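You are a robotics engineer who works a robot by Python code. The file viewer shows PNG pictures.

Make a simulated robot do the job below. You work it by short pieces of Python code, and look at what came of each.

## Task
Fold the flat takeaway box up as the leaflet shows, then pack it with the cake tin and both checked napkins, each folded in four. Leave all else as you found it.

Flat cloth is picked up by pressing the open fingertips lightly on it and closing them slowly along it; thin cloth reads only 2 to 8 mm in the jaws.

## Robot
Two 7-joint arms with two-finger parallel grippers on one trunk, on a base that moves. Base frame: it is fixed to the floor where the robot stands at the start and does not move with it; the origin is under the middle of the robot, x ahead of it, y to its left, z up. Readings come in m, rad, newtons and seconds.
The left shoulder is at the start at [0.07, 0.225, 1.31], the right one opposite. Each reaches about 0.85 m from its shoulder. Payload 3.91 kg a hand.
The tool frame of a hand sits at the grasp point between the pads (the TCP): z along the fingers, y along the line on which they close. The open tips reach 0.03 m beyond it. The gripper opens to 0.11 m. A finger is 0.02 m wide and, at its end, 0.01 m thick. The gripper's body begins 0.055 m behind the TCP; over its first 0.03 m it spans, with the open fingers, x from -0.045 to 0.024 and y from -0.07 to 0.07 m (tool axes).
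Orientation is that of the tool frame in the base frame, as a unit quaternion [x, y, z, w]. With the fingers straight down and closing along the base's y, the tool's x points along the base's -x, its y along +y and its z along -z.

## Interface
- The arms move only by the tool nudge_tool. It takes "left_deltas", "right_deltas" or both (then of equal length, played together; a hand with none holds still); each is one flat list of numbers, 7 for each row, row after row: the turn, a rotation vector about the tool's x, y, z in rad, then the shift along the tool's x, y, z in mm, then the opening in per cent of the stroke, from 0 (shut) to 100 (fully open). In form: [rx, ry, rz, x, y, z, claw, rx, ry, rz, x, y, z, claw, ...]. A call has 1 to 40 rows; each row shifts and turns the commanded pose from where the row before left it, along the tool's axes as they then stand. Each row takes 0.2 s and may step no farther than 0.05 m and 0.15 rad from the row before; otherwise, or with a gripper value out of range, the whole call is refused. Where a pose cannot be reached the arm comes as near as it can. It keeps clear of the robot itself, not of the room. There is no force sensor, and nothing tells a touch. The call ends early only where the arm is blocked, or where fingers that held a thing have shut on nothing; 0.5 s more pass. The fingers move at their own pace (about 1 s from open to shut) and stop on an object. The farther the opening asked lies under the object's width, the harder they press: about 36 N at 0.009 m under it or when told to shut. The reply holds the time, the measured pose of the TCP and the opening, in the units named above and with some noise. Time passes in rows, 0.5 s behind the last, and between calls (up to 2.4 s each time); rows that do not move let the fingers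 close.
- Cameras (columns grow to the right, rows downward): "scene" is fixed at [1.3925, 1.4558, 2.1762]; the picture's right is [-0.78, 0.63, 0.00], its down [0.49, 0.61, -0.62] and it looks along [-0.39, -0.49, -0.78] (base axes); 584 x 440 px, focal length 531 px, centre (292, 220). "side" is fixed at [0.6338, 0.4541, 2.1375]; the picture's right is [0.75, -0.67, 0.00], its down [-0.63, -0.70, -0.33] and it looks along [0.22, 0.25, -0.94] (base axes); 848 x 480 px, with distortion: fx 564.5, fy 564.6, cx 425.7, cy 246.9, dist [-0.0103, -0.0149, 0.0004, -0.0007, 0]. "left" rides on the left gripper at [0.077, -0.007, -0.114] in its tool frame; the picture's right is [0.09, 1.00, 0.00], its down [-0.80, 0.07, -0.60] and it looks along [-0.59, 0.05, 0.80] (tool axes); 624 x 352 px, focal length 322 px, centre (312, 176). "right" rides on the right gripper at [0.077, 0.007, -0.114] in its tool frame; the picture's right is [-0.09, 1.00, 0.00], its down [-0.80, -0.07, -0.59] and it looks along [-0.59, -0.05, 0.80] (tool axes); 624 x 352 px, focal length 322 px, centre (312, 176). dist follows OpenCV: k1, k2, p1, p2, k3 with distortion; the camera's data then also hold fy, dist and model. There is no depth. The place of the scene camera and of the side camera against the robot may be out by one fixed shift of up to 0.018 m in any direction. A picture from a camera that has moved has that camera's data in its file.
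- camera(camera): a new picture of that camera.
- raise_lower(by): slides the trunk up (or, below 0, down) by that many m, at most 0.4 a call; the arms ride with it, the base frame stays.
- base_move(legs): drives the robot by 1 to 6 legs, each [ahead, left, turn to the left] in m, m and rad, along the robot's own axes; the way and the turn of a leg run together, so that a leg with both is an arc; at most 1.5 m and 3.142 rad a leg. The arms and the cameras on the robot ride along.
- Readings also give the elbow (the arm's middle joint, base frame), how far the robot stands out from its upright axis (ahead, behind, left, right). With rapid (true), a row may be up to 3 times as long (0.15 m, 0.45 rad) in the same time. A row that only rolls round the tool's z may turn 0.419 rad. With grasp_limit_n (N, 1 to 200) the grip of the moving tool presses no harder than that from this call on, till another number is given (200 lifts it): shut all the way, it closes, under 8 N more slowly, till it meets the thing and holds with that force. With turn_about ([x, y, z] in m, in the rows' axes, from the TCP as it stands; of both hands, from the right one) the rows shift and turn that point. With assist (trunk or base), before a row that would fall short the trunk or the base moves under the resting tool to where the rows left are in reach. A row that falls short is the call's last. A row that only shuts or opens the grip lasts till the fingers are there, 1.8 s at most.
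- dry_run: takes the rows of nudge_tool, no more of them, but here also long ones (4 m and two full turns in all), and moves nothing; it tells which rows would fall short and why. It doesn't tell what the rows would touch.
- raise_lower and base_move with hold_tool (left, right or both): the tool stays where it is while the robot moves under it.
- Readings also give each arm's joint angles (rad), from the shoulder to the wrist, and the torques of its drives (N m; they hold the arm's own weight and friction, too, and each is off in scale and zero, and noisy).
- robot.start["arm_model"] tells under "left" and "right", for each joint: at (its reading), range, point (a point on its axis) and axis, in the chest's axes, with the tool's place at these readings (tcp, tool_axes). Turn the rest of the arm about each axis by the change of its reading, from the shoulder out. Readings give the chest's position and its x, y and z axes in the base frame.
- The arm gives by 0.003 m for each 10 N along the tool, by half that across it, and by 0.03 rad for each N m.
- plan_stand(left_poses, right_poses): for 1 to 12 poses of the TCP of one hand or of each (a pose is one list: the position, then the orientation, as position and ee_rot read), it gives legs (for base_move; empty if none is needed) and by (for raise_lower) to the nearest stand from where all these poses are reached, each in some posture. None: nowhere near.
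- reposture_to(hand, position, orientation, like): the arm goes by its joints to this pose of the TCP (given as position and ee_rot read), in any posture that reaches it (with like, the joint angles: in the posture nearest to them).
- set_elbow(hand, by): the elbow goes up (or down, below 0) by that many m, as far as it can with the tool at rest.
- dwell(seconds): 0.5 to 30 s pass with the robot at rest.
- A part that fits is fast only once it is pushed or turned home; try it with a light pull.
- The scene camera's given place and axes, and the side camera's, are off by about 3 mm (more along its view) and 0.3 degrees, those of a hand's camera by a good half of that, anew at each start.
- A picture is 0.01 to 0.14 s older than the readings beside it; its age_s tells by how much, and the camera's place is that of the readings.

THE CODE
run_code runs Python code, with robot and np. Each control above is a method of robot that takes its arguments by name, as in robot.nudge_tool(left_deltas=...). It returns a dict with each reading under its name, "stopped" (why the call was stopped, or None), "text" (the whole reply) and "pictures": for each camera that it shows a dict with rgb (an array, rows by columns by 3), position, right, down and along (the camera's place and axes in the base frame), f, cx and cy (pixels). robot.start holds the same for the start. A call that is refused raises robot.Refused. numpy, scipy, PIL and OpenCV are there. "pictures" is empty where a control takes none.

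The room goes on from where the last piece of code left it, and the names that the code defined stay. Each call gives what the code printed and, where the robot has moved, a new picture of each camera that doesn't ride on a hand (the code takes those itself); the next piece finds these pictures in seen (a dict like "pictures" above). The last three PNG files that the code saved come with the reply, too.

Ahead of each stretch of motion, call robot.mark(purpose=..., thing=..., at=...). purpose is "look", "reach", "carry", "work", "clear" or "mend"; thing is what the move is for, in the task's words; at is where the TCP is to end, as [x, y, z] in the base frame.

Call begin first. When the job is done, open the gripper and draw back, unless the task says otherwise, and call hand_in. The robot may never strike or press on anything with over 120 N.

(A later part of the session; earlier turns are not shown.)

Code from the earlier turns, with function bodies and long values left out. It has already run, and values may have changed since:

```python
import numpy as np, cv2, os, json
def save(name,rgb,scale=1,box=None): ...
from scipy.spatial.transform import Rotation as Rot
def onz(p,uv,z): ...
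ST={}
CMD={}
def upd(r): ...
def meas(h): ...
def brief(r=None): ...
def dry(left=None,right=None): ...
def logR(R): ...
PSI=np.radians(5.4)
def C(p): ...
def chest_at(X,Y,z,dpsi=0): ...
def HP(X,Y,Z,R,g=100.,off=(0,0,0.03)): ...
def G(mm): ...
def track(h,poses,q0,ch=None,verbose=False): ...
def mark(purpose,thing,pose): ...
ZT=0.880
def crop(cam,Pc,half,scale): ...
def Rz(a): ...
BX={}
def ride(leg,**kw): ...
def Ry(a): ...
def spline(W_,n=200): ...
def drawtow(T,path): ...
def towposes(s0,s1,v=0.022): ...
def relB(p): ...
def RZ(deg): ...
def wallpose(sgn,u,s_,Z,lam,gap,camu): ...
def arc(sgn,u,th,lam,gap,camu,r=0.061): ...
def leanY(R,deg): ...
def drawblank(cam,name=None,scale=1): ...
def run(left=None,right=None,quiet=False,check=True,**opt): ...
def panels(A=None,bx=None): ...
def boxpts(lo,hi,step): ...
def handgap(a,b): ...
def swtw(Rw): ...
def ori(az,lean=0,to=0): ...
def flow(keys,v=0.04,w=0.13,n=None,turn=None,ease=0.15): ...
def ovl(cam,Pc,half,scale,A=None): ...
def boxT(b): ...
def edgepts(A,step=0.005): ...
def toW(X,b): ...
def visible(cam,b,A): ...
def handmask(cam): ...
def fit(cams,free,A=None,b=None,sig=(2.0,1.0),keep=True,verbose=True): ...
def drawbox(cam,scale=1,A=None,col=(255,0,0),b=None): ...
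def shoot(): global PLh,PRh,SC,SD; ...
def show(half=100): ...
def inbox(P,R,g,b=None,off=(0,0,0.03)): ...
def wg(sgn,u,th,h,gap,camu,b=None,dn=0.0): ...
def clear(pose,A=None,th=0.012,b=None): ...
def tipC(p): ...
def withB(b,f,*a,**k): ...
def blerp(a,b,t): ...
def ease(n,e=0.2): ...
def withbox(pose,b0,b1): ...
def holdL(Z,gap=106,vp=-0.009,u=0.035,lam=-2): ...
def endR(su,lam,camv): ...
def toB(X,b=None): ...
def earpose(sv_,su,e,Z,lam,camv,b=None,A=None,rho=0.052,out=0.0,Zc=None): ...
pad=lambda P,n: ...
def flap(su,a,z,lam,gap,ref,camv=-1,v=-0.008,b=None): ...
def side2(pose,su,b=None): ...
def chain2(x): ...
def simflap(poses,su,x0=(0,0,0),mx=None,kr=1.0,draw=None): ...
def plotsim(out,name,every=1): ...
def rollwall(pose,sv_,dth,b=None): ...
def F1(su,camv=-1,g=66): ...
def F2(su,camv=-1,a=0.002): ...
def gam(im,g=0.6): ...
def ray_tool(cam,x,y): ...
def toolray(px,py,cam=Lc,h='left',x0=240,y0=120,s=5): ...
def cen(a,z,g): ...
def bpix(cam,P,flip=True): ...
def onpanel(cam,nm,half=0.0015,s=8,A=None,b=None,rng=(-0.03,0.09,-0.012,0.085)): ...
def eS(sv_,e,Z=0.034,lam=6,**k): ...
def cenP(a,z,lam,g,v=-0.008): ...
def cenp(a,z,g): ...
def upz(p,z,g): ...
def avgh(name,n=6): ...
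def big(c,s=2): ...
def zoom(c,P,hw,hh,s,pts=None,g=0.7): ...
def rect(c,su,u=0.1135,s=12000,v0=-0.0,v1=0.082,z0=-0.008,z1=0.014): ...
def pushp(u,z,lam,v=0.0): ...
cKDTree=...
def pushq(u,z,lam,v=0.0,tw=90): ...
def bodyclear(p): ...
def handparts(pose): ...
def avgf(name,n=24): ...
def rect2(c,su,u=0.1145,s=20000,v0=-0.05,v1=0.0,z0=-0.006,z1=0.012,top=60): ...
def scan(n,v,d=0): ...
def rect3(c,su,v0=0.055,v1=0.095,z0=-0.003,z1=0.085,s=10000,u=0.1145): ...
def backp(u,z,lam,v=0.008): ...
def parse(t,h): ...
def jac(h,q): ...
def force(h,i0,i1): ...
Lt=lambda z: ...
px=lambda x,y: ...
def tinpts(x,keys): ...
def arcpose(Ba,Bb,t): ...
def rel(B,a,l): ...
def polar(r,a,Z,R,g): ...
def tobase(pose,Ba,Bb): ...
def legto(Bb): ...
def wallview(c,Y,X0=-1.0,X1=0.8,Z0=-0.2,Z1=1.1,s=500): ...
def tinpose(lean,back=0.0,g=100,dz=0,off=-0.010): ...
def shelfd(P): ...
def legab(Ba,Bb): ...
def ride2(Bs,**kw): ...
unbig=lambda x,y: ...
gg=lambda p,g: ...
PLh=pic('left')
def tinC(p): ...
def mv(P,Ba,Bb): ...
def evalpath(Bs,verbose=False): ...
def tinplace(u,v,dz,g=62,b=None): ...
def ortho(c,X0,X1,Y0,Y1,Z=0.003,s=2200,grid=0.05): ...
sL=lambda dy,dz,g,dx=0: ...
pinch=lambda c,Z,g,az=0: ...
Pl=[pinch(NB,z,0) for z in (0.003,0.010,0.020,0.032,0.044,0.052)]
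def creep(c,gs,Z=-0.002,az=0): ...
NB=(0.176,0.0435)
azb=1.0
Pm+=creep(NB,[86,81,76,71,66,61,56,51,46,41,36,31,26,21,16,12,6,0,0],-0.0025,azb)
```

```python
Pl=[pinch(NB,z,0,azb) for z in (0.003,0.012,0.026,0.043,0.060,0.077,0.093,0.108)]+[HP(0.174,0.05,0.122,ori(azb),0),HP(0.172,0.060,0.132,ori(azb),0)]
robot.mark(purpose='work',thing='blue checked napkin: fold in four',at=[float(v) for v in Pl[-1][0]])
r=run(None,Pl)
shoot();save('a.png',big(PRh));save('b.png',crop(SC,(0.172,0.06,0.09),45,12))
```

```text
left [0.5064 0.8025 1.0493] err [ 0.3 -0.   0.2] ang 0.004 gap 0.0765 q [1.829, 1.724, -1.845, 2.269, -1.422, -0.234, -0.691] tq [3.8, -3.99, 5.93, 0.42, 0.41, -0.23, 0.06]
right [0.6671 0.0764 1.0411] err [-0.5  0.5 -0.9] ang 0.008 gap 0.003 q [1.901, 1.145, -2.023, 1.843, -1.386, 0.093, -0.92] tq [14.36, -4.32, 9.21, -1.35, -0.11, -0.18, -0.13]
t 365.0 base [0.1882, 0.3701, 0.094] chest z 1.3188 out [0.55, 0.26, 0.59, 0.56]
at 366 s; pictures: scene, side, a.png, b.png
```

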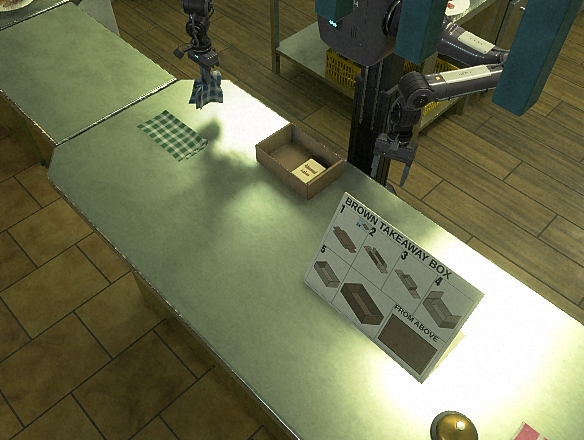

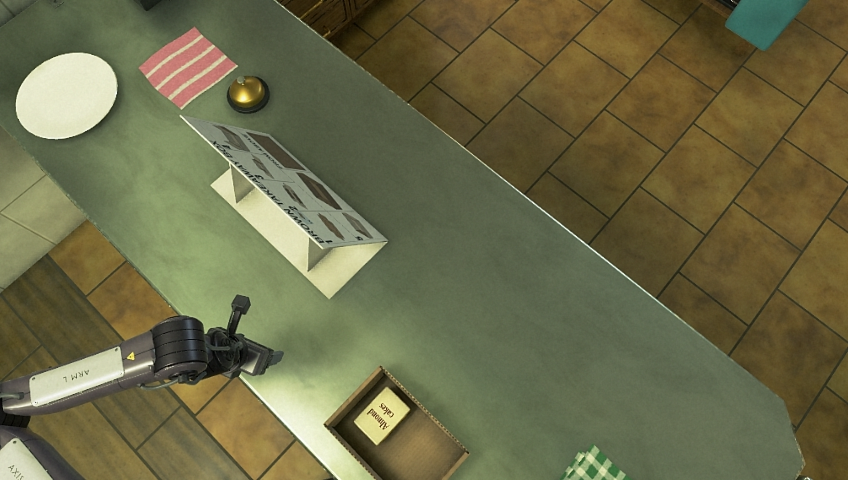

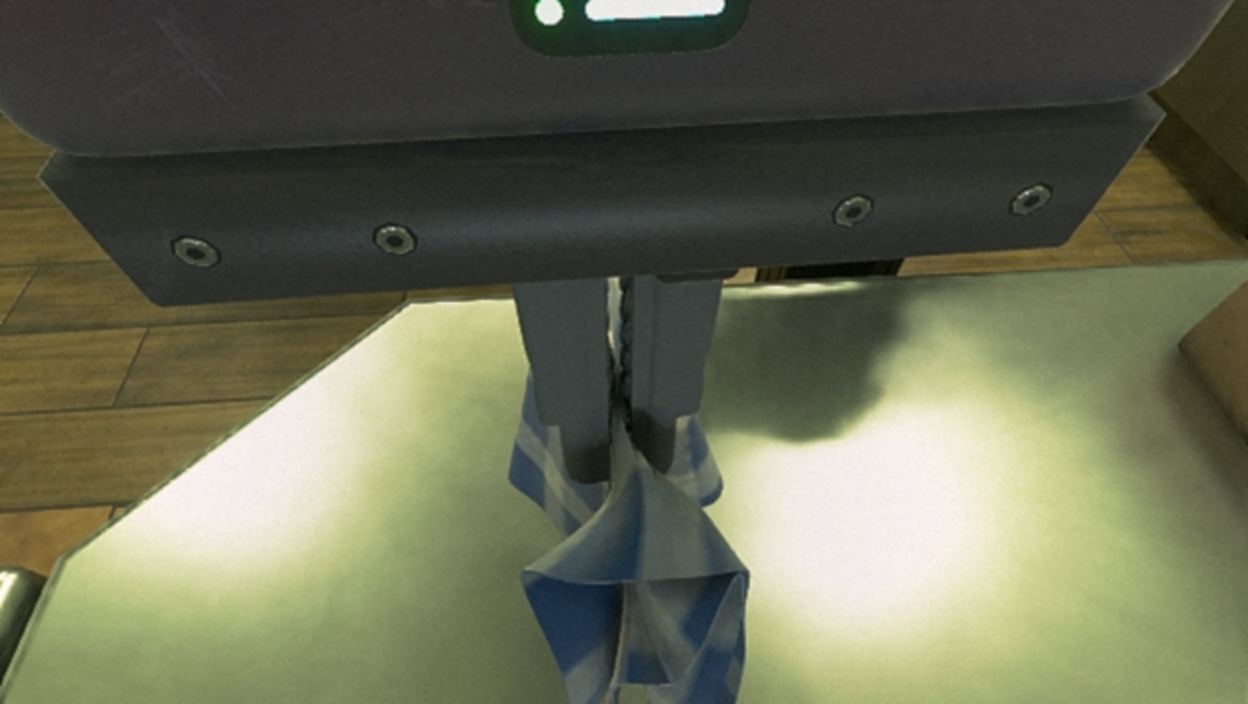

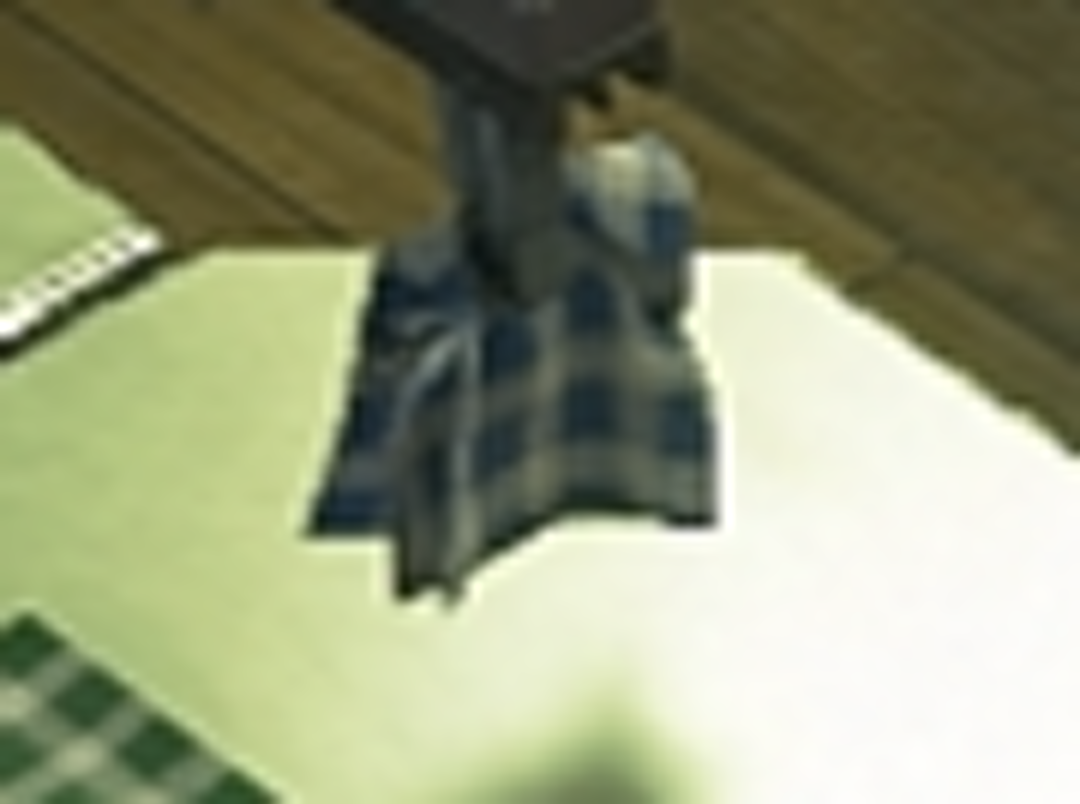

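```python
def layp(u,z,lam,g=0,v=0.0,lx=0):
    Rb,t=boxT(BX);c=Rb@np.array([v,u,z])+t;az=np.degrees(BX['yaw'])+180
    R=Rot.from_rotvec([0,-np.radians(lx),0]).as_matrix()@ori(az,lam,az+90)
    return HP(*c,R,G(g))
K=[CMD['right'],HP(0.165,0.16,0.158,ori(0.5,7,160),0),layp(0.19,0.170,8,v=-0.008,lx=7),layp(0.105,0.165,20,lx=5),layp(0.089,0.125,28,lx=2),layp(0.080,0.088,33),layp(0.060,0.057,36),layp(0.042,0.032,37),layp(0.030,0.018,37)]
Pc=flow(K[:4],v=0.03,ease=0.2);Pd=flow(K[3:],v=0.014)
Pall=flow(K,v=0.02)
print(len(Pall),dry(None,Pall));print(track('right',Pall,ST['right_joint angles'])[0])
TINB=np.array([[v,u,z] for v in np.linspace(-0.06,0.045,12) for u in np.linspace(-0.091,-0.021,10) for z in (0.02,0.034)])
def tinclear(p): return cKDTree(TINB).query(toB(np.concatenate(list(handparts(p).values()))))[0].min().round(3)
for p in Pall[-10:]: print(toB(C(p[0]+p[1][:,2]*0.03)[None]).round(3),clear(p,th=0.015),tinclear(p),handgap(p,CMD['left']))
```

```text
30 right hand would fall short: row 22, 23, 24, 25, 26, 27, 28, 29, 30 (row 22: the arm would meet the robot's body; short by 0.008 m and 0.017 rad; no clear posture reaches the last pose from here; it does with the base 0.0 m ahead and 0.2 to the left; it does with the tool turned by [0.192, -0.122, 0.105] rad about the base axes; with assist the robot looks for a place from which the rows are in reach)
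margin 0.02 at 21 [1.92, -0.38, -2.18, 1.37, -1.45, 0.48, -0.02] err 0.0555 elbow>0.42
[[0.    0.093 0.139]]  0.144 0.197
[[-0.     0.087  0.119]]  0.125 0.18
[[-0.     0.084  0.101]]  0.108 0.161
[[0.    0.078 0.084]]  0.09 0.145
[[0.    0.068 0.068]]  0.071 0.129
[[0.    0.057 0.053]]  0.054 0.115
[[-0.     0.047  0.039]]  0.039 0.104
[[-0.     0.039  0.028]]  0.027 0.096
[[0.    0.033 0.022]] f-:base 13 0.018 0.09
[[-0.     0.03   0.018]] f+:base 15 f-:table 13 f-:base 9 0.013 0.088
at 366 s; pictures: scene, side
```

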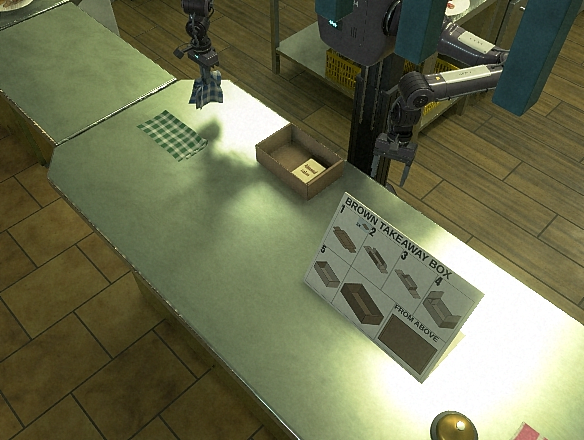

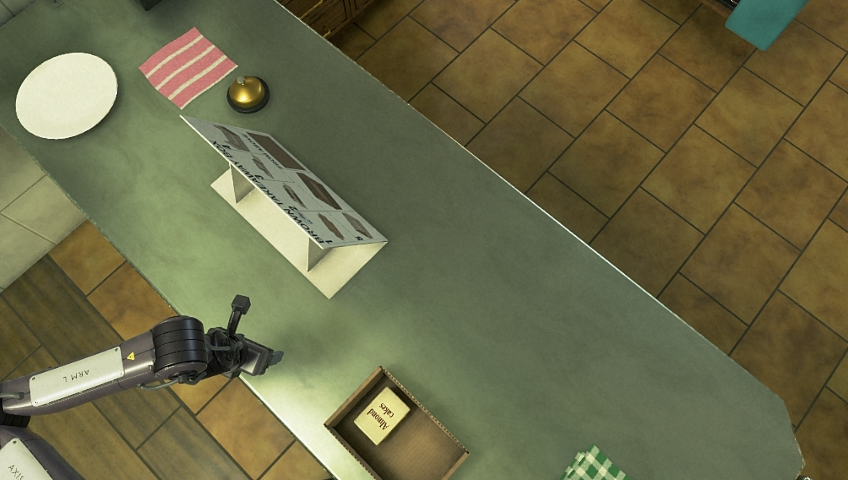

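```python
NG=(0.347,0.063)
qR=np.array(ST['right_joint angles']);x,y,th=ST['robot x, y, heading'];Bc=np.r_[C([x,y,0])[:2],th-PSI]
def laykeys(lam=37,z0=0.0):
    k=lam/37
    return [layp(0.19,0.170,6*k,v=-0.008,lx=7),layp(0.105,0.165,18*k,lx=6),layp(0.089,0.125+z0,27*k,lx=3),layp(0.080,0.088+z0,33*k),layp(0.060,0.057+z0,36*k),layp(0.042,0.032+z0,lam),layp(0.030,0.018+z0,lam)]
for Xb,Yb,hd in((-0.24,0.50,0),(-0.24,0.55,0),(-0.24,0.50,15),(-0.24,0.47,25),(-0.24,0.52,25),(-0.2776,0.60,0),(-0.24,0.45,40)):
  for z in (1.319,):
    B=np.array([Xb,Yb,np.radians(hd)]);ch=chest_at(Xb,Yb,z,B[2]);p0=tobase(CMD['right'],Bc,B)
    P_=flow([p0]+laykeys(35),v=0.025);t1,q1=track('right',P_,qR,ch)
    P2=flow([P_[-1],layp(0.0,0.11,25),HP(0.25,0.25,0.12,ori(0),0),pinch(NG,0.05,90),pinch(NG,0,90)],v=0.03);t2,q2=track('right',P2,q1,ch)
    print(Xb,Yb,hd,'|',t1,q1.round(2),'|',t2,q2.round(2))
```

```text
-0.24 0.5 0 | margin 0.02 at 18 [1.65, -0.38, -2.31, 1.37, -1.45, 0.31, 0.06] err 0.0039 elbow>0.44 [ 1.63 -0.38 -2.3   1.35 -1.45  0.29  0.06] | margin 0.02 at 0 [1.66, -0.38, -2.29, 1.36, -1.45, 0.31, 0.06] err 0.0029 elbow>0.39 [ 1.4   0.64 -1.91  0.64 -1.19  0.26 -1.49]
-0.24 0.55 0 | margin 0.02 at 3 [1.99, 1.17, -1.99, 2.18, -1.44, 0.01, -0.59] err 0.0000 elbow>0.45 [ 1.67 -0.27 -2.33  1.5  -1.4   0.25  0.09] | margin 0.06 at 0 [1.7, -0.26, -2.31, 1.53, -1.4, 0.26, 0.1] err 0.0000 elbow>0.38 [ 1.38  0.55 -2.14  0.37 -1.13  0.54 -1.57]
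-0.24 0.5 15 | margin 0.02 at 2 [1.99, 1.27, -2.03, 2.13, -1.45, 0.02, -0.62] err 0.0009 elbow>0.46 [ 1.69 -0.12 -2.36  1.62 -1.36  0.31  0.29] | margin 0.04 at 15 [1.83, 1.35, -1.97, 1.82, -1.43, 0.02, -0.84] err 0.0000 elbow>0.40 [ 1.32  1.18 -1.76  1.01 -1.17  0.13 -1.44]
-0.24 0.47 25 | margin 0.02 at 2 [2.12, 1.34, -2.17, 2.14, -1.45, 0.02, -0.65] err 0.0293 elbow>0.46 [ 1.7   0.02 -2.36  1.69 -1.33  0.32  0.4 ] | margin 0.02 at 12 [2.07, 1.43, -2.2, 2.16, -1.45, -0.03, -0.43] err 0.0190 elbow>0.41 [ 1.06  1.46 -1.52  1.22 -1.13  0.1  -1.35]
-0.24 0.52 25 | margin 0.02 at 1 [1.91, 1.28, -1.99, 1.98, -1.45, 0.03, -0.83] err 0.0731 elbow>0.47 [ 1.7   0.16 -2.38  1.84 -1.33  0.21  0.41] | margin 0.02 at 10 [2.12, 1.31, -2.28, 2.26, -1.45, -0.03, -0.23] err 0.0389 elbow>0.41 [ 0.81  1.46 -1.25  1.06 -1.15  0.13 -1.52]
-0.2776 0.6 0 | margin 0.02 at 2 [2.01, 1.15, -2.02, 2.08, -1.44, -0.0, -0.67] err 0.0000 elbow>0.46 [ 1.67 -0.12 -2.36  1.5  -1.4   0.17 -0.03] | margin 0.02 at 20 [1.54, 0.51, -2.55, 0.36, -1.0, 0.9, -1.42] err 0.0490 elbow>0.39 [ 1.46  0.55 -2.55  0.45 -0.71  0.84 -1.21]
-0.24 0.45 40 | margin 0.02 at 1 [1.91, 1.27, -1.99, 1.98, -1.45, 0.03, -0.81] err 0.1046 elbow>0.46 [ 1.69  0.33 -2.36  1.86 -1.33  0.24  0.54] | margin 0.02 at 9 [2.22, 1.28, -2.42, 2.39, -1.45, -0.01, 0.16] err 0.0533 elbow>0.45 [ 0.46  1.83 -1.39  1.43 -0.69  0.34 -1.08]
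at 366 s; pictures: none, as the robot has not moved
```

```python
def laykeys(lam=36,z0=0.0,du=0.0):
    k=lam/37
    return [layp(0.108,0.163,13*k,lx=12),layp(0.090+du,0.125+z0,24*k,lx=7),layp(0.080+du,0.088+z0,31*k,lx=2),layp(0.060+du,0.057+z0,35*k),layp(0.042+du,0.032+z0,lam),layp(0.030+du,0.018+z0,lam)]
for Xb,Yb,hd in((-0.26,0.52,15),(-0.275,0.52,15),(-0.27,0.50,20),(-0.29,0.52,20),(-0.26,0.55,10)):
    B=np.array([Xb,Yb,np.radians(hd)]);ch=chest_at(Xb,Yb,1.319,B[2]);p0=tobase(CMD['right'],Bc,B);c0=C(p0[0])
    P_=flow([p0,HP(0.5*(c0[0]+0.17),0.305,0.160,ori(hd*0.6,10,180),0),layp(0.15,0.167,5,v=-0.012,lx=14)]+laykeys(),v=0.025);t1,q1=track('right',P_,qR,ch)
    P2=flow([P_[-1],layp(0.0,0.10,22),HP(0.25,0.28,0.11,ori(0,10,180),0),pinch(NG,0.05,90),pinch(NG,0,90)],v=0.03);t2,q2=track('right',P2,q1,ch)
    print(Xb,Yb,hd,tipC(p0),'|',t1,q1.round(2),'|',t2,q2.round(2))
```

```text
-0.26 0.52 15 [262. 310. 132.] | margin 0.02 at 3 [2.02, 1.38, -2.01, 2.26, -1.45, -0.11, -0.56] err 0.0000 elbow>0.46 [ 1.69 -0.07 -2.38  1.6  -1.37  0.28  0.22] | margin 0.10 at 0 [1.72, -0.05, -2.36, 1.64, -1.36, 0.29, 0.23] err 0.0000 elbow>0.40 [ 1.32  1.08 -1.77  0.79 -1.18  0.2  -1.55]
-0.275 0.52 15 [247. 310. 132.] | margin 0.02 at 3 [2.04, 1.36, -2.03, 2.28, -1.45, -0.12, -0.5] err 0.0000 elbow>0.46 [ 1.68 -0.06 -2.38  1.55 -1.38  0.28  0.17] | margin 0.09 at 0 [1.71, -0.04, -2.36, 1.59, -1.37, 0.29, 0.18] err 0.0000 elbow>0.39 [ 1.32  0.99 -1.81  0.64 -1.19  0.26 -1.58]
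-0.27 0.5 20 [268. 336. 132.] | margin 0.02 at 2 [1.99, 1.36, -2.0, 2.11, -1.45, -0.06, -0.76] err 0.0021 elbow>0.46 [ 1.69 -0.01 -2.39  1.6  -1.37  0.3   0.25] | margin 0.10 at 0 [1.72, 0.01, -2.36, 1.63, -1.36, 0.3, 0.25] err 0.0000 elbow>0.40 [ 1.27  1.2  -1.71  0.88 -1.18  0.17 -1.5 ]
-0.29 0.52 20 [248. 356. 132.] | margin 0.02 at 2 [1.99, 1.38, -2.02, 2.05, -1.45, -0.05, -0.85] err 0.0003 elbow>0.46 [ 1.69  0.06 -2.39  1.6  -1.38  0.26  0.18] | margin 0.09 at 0 [1.72, 0.08, -2.38, 1.63, -1.37, 0.26, 0.19] err 0.0000 elbow>0.39 [ 1.28  1.06 -1.79  0.6  -1.18  0.29 -1.62]
-0.26 0.55 10 [242. 295. 132.] | margin 0.02 at 3 [1.95, 1.34, -1.93, 2.28, -1.45, -0.12, -0.53] err 0.0000 elbow>0.46 [ 1.69 -0.09 -2.38  1.6  -1.37  0.25  0.17] | margin 0.10 at 0 [1.72, -0.07, -2.36, 1.63, -1.37, 0.25, 0.17] err 0.0000 elbow>0.38 [ 1.34  0.83 -1.91  0.48 -1.18  0.37 -1.65]
at 366 s; pictures: none, as the robot has not moved
```

```python
mark('carry','blue checked napkin',laykeys()[-1])
B3=np.array([-0.27,0.52,np.radians(15)])
r=ride(legto(B3));brief(r);print(tipC(CMD['right']),tipC(CMD['left']))
shoot();save('a.png',drawbox(PRh,2)[::-1,::-1]);save('b.png',crop(SC,(0.2,0.38,0.06),70,8))
c0=C(CMD['right'][0])
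K=[CMD['right'],HP(0.5*(c0[0]+0.17),0.305,0.162,ori(9,12,180),0),layp(0.15,0.167,5,v=-0.012,lx=15)]+laykeys()
Pall=flow(K,v=0.02);print(len(Pall),dry(None,Pall))
```

```text
base C [-0.2699  0.5249] dpsi 0.2668 None
left [0.3802 0.9936 1.049 ] err [ 3.8 -4.6 -0.1] ang 0.005 gap 0.0765 q [1.829, 1.724, -1.847, 2.269, -1.422, -0.234, -0.691] tq [4.19, -3.52, 5.98, 0.64, 0.41, -0.26, 0.1]
right [0.7235 0.3339 1.0413] err [-0.4 -6.  -0.7] ang 0.005 gap 0.003 q [1.901, 1.145, -2.023, 1.843, -1.386, 0.093, -0.915] tq [15.42, -3.41, 9.34, -1.8, -0.17, -0.29, -0.21]
t 367.4 base [0.1839, 0.4972, 0.361] chest z 1.3188 out [0.55, 0.26, 0.59, 0.56]
[253. 318. 132.] [ -25. 1010.  140.]
21 every row is in reach
at 369 s; pictures: scene, side, a.png, b.png
```

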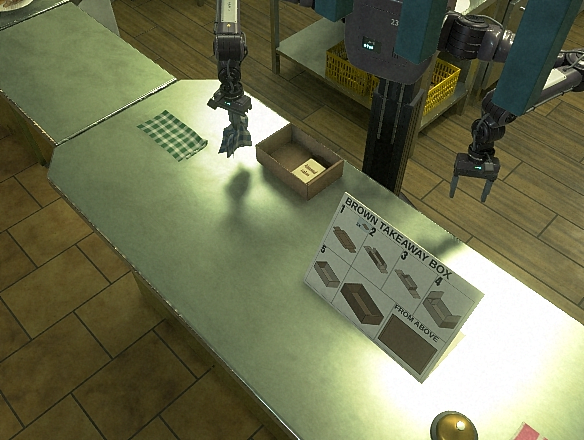

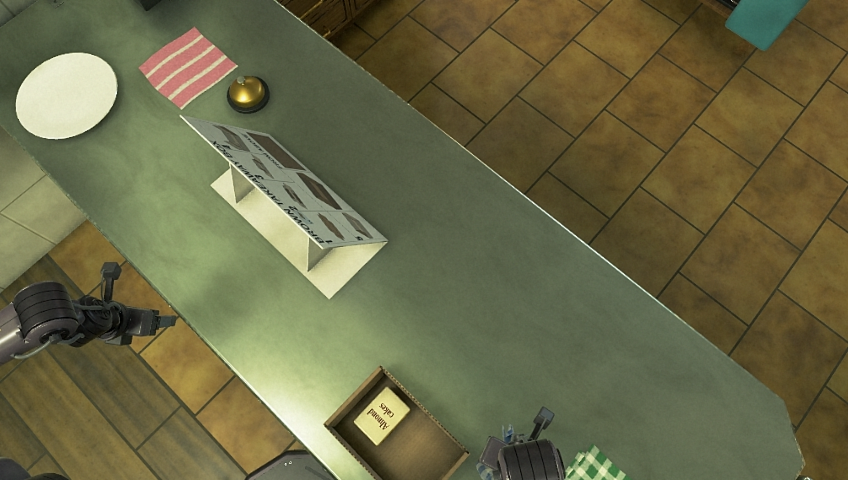

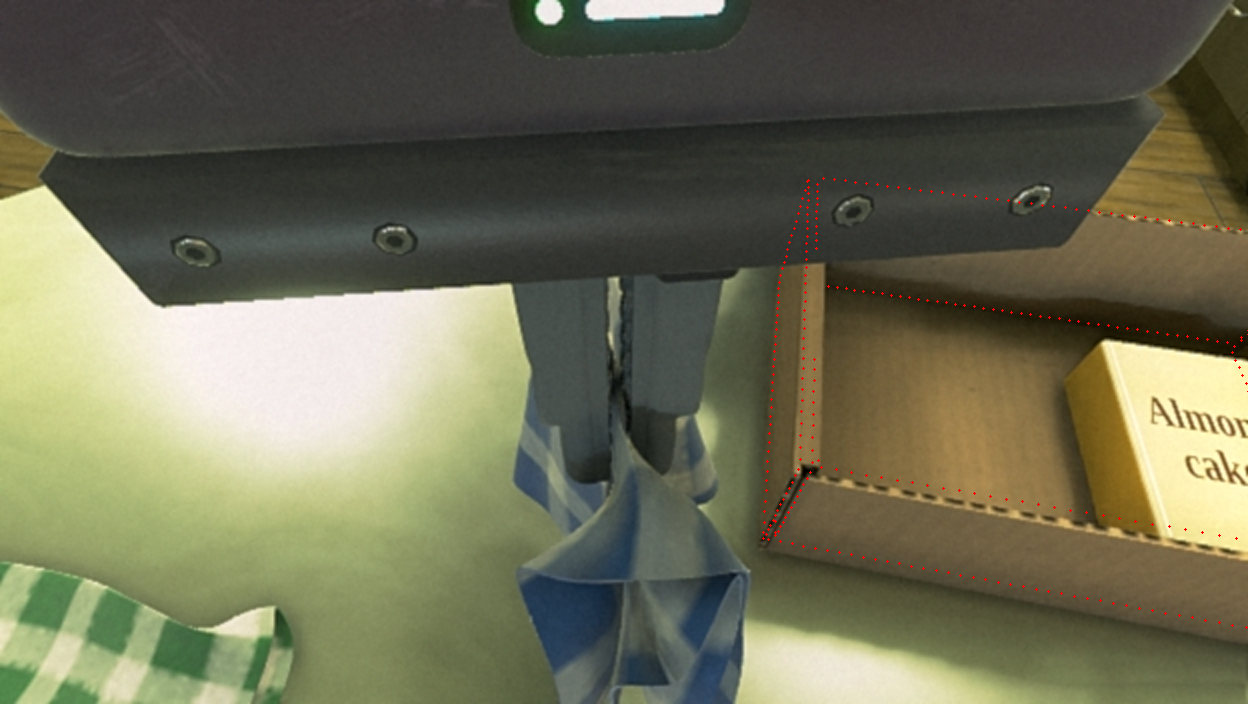

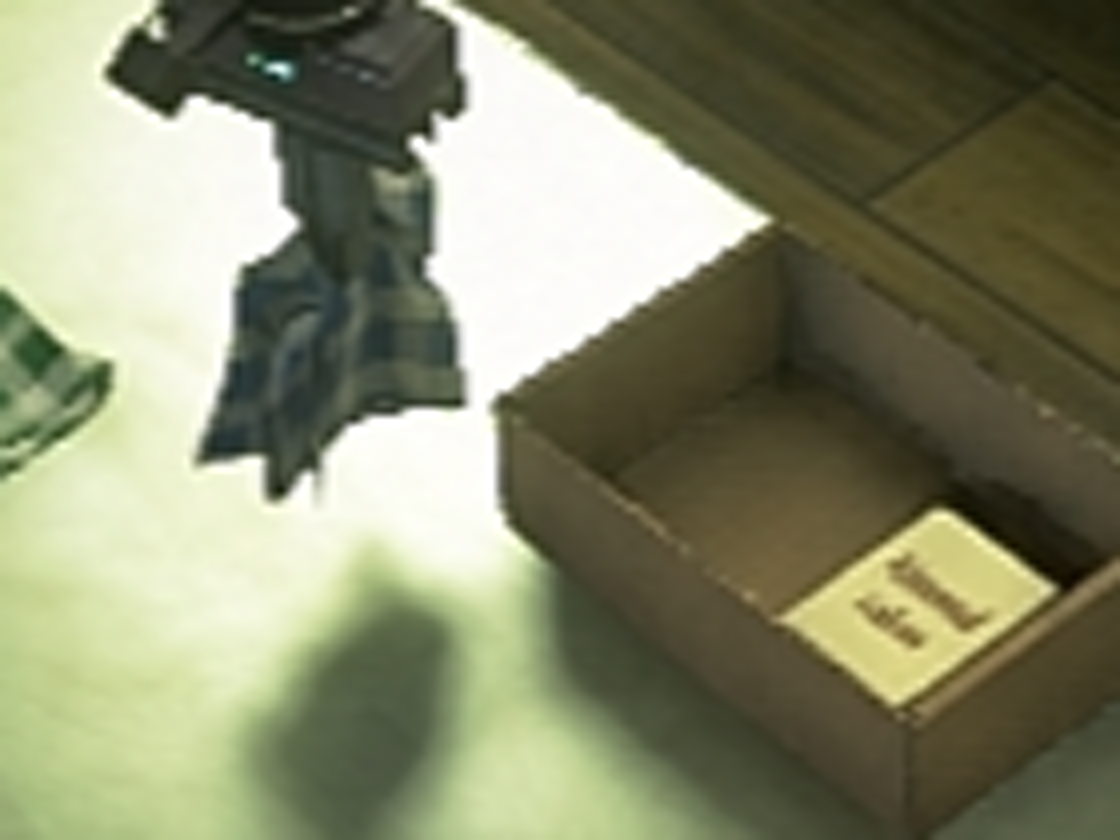

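```python
def resync(n=8):
    P={h:[] for h in CMD}
    for _ in range(n):
        upd(robot.camera(camera='left'))
        for h in CMD: P[h].append(meas(h))
    for h in CMD:
        p=np.mean([x[0] for x in P[h]],0);print(h,((p-CMD[h][0])*1000).round(1),np.std([x[0] for x in P[h]],0).round(4))
        R=Rot.from_matrix([x[1] for x in P[h]]).mean().as_matrix();d=p-CMD[h][0];d[2]=0
        yaw=logR(R@CMD[h][1].T)[2];CMD[h]=(CMD[h][0]+d,Rz(yaw*0.5)@CMD[h][1],CMD[h][2])
resync()
BX['X']=0.1405
c0=C(CMD['right'][0])
K=[CMD['right'],HP(0.5*(c0[0]+0.17),0.303,0.160,ori(9,12,180),0),layp(0.16,0.162,6,v=-0.012,lx=15),layp(0.105,0.155,17,lx=11),layp(0.086,0.128,29,lx=4),layp(0.087,0.098,35)]
Pc=flow(K,v=0.02);print(len(Pc),dry(None,Pc))
for p in Pc[-6:]: print(toB(C(p[0]+p[1][:,2]*0.03)[None]).round(3),clear(p,th=0.02))
```

```text
left [ 3.8 -4.6 -0.1] [0. 0. 0.]
right [-0.4 -6.  -0.7] [0. 0. 0.]
15 every row is in reach
[[-0.     0.111  0.157]] 
[[0.    0.098 0.15 ]] 
[[0.    0.088 0.136]] 
[[0.    0.086 0.12 ]] 
[[-0.     0.086  0.105]] 
[[-0.     0.087  0.098]]
at 369 s; pictures: scene, side
```

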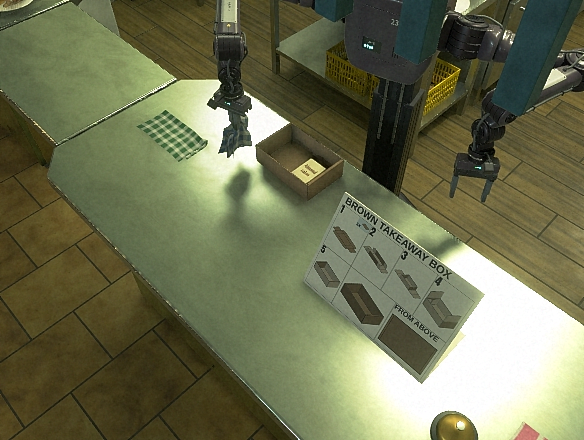

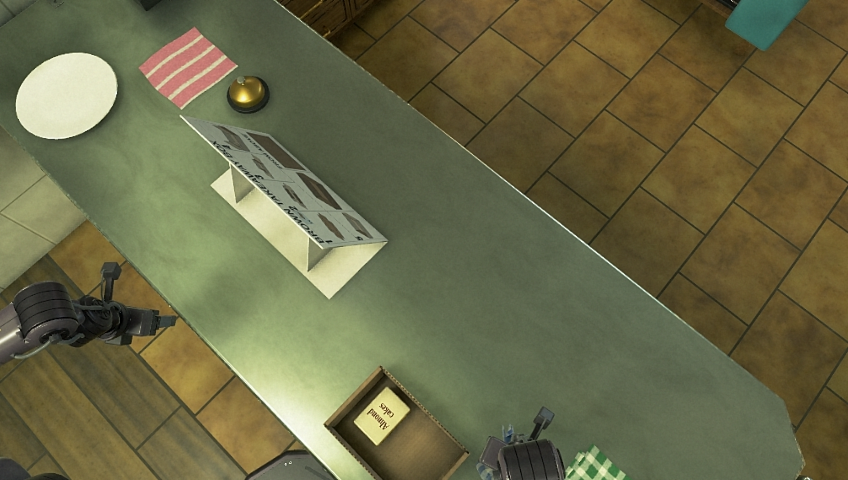

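```python
K=[CMD['right'],HP(0.5*(c0[0]+0.17),0.303,0.160,ori(9,12,180),0),layp(0.155,0.164,0,v=-0.012,lx=15),layp(0.095,0.160,2,lx=12),layp(0.070,0.145,8,lx=7),layp(0.071,0.120,22,lx=2),layp(0.085,0.098,35)]
Pc=flow(K,v=0.021);print(len(Pc))
mark('carry','blue checked napkin',laykeys()[-1])
r=run(None,Pc)
shoot();save('a.png',drawbox(PRh,2)[::-1,::-1]);save('b.png',crop(SC,(0.14,0.43,0.05),55,10));save('c.png',crop(SD,(0.14,0.45,0.05),70,8))
```

```text
17
left [0.3807 0.993  1.0492] err [ 0.5 -0.6  0.1] ang 0.003 gap 0.0765 q [1.831, 1.724, -1.845, 2.272, -1.424, -0.234, -0.686] tq [3.93, -3.93, 6.03, 0.24, 0.43, -0.24, 0.04]
right [0.603  0.4325 1.002 ] err [ 0.5  0.2 -0.6] ang 0.007 gap 0.003 q [1.998, 0.136, -2.405, 1.939, -1.316, 0.339, 0.227] tq [17.55, -0.02, 5.51, -1.67, -1.34, -0.17, -0.11]
t 372.6 base [0.1839, 0.497, 0.361] chest z 1.3185 out [0.49, 0.26, 0.59, 0.32]
at 373 s; pictures: scene, side, a.png, b.png, c.png
```

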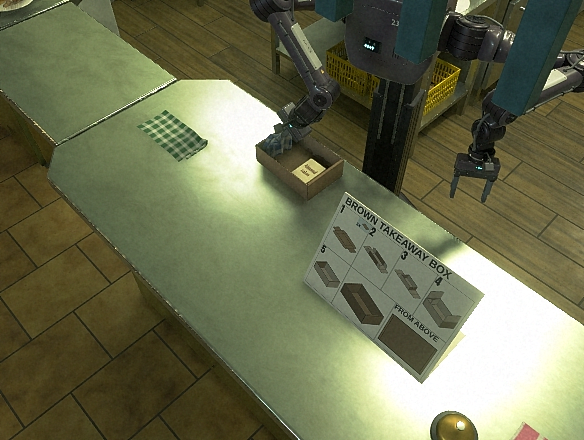

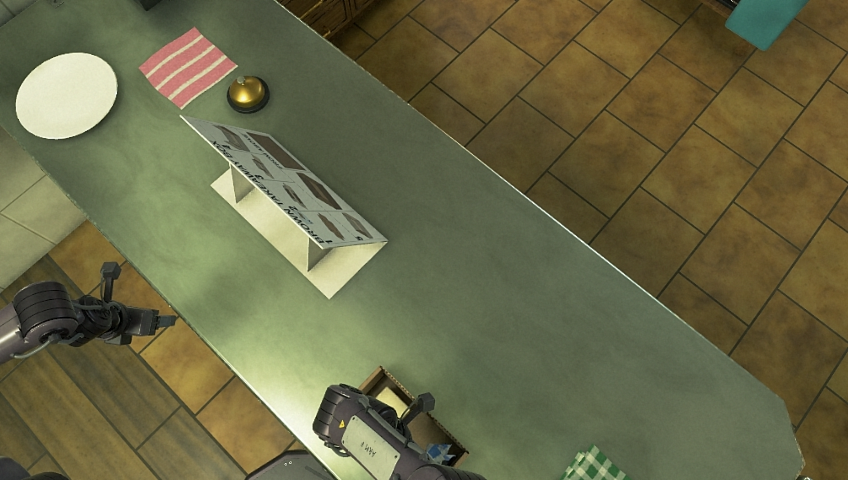

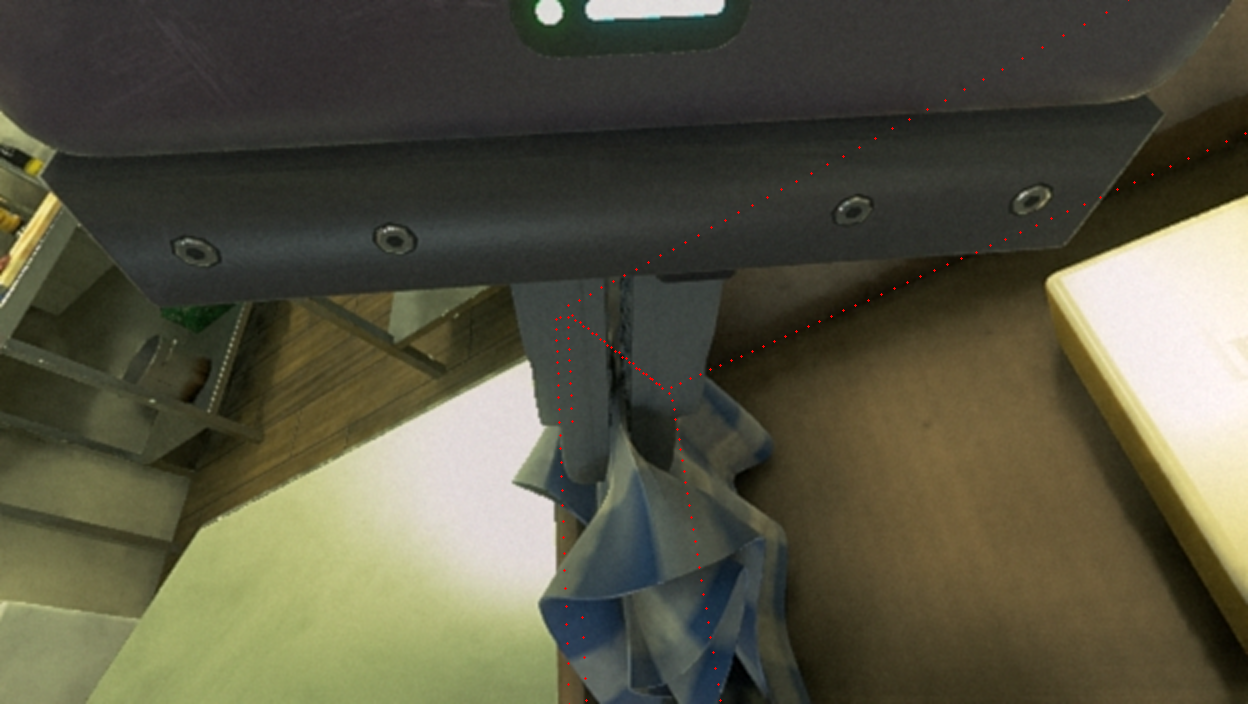

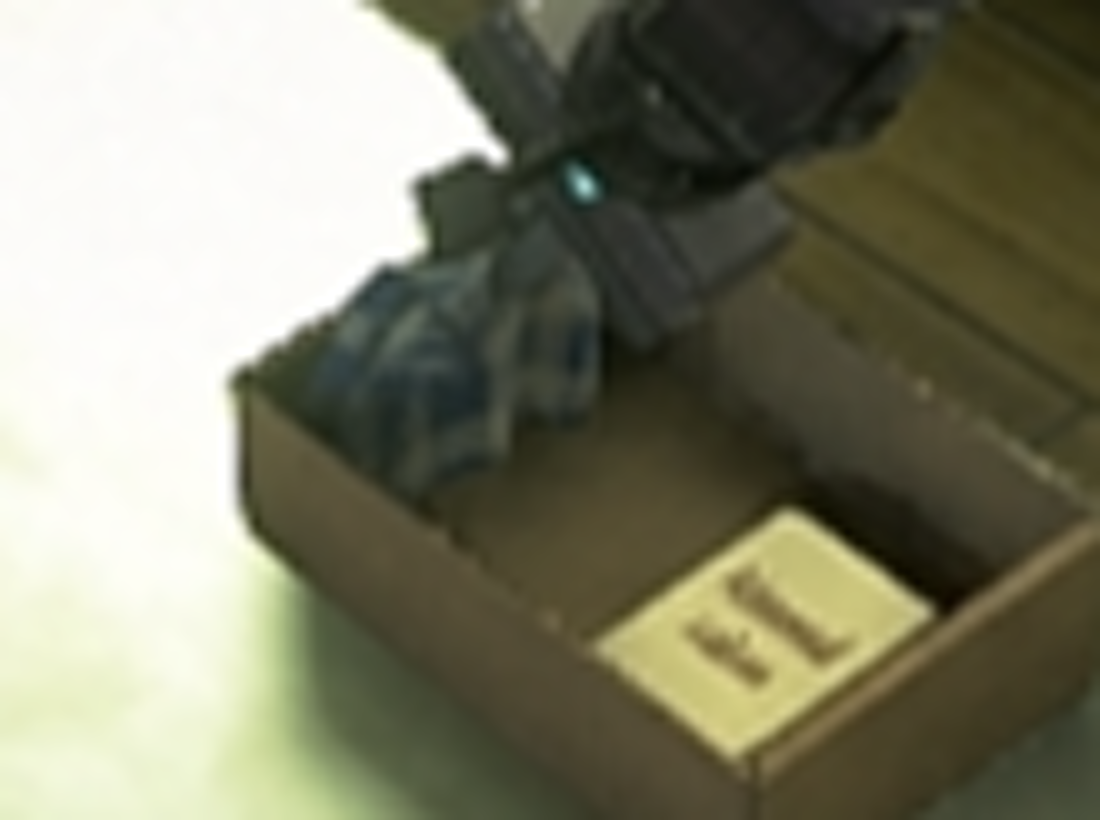

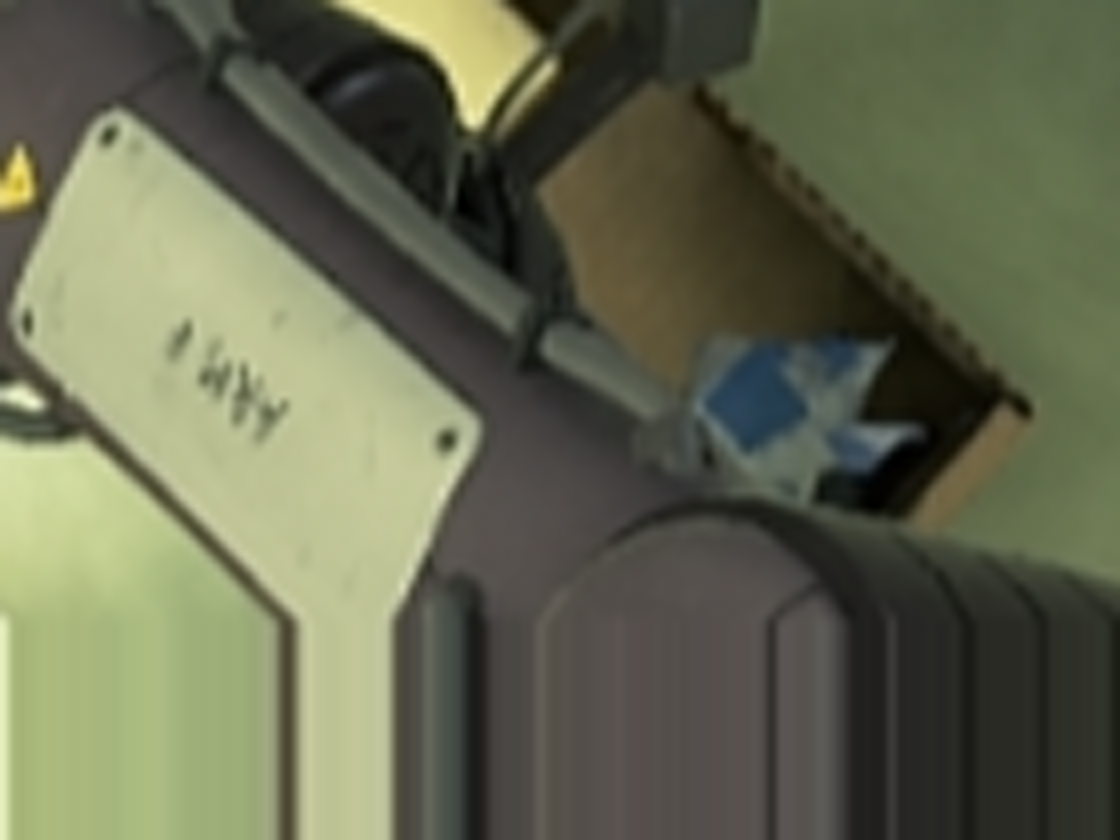

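```python
for z in (0.018,0.026): print(toB(C(onz(PRh,[unbig(707,378),unbig(772,450),unbig(737,485),unbig(785,535),unbig(808,700)],ZT+z))).round(3))
print(toB(C(onz(PRh,[unbig(515,482)],ZT+0.08))).round(3))
print(toB(C(onz(PRh,[unbig(1048,280),unbig(1245,610)],ZT+0.034))).round(3))
```

```text
[[ 0.063  0.091  0.018]
 [ 0.024  0.072  0.018]
 [ 0.016  0.088  0.018]
 [-0.006  0.075  0.018]
 [-0.054  0.08   0.018]]
[[ 0.057  0.088  0.026]
 [ 0.02   0.07   0.026]
 [ 0.012  0.085  0.026]
 [-0.009  0.072  0.026]
 [-0.055  0.077  0.026]]
[[0.012 0.136 0.08 ]]
[[ 0.036 -0.024  0.034]
 [-0.054 -0.021  0.034]]
at 373 s; pictures: none, as the robot has not moved
```

```python
K=[CMD['right'],layp(0.095,0.088,37),layp(0.094,0.077,37),layp(0.078,0.071,37),layp(0.061,0.060,37),layp(0.046,0.045,37),layp(0.035,0.030,37),layp(0.027,0.018,37)]
Pd=flow(K,v=0.011);print(len(Pd))
r=run(None,Pd)
shoot();save('a.png',drawbox(PRh,2)[::-1,::-1]);save('b.png',crop(SC,(0.14,0.43,0.03),55,10));save('c.png',crop(SD,(0.14,0.45,0.03),70,8))
```

```text
14
left [0.3807 0.9932 1.0491] err [ 0.5 -0.4 -0. ] ang 0.003 gap 0.0765 q [1.831, 1.723, -1.845, 2.272, -1.426, -0.234, -0.684] tq [3.93, -3.44, 5.91, 0.35, 0.32, -0.26, 0.09]
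right [0.5971 0.4907 0.9224] err [ 0.3 -0.1  0.4] ang 0.007 gap 0.003 q [1.733, -0.106, -2.44, 1.59, -1.312, 0.346, 0.223] tq [17.99, -0.11, 5.3, -1.62, -1.38, -0.12, -0.08]
t 377.0 base [0.1839, 0.497, 0.361] chest z 1.3185 out [0.5, 0.26, 0.6, 0.28]
at 377 s; pictures: scene, side, a.png, b.png, c.png
```

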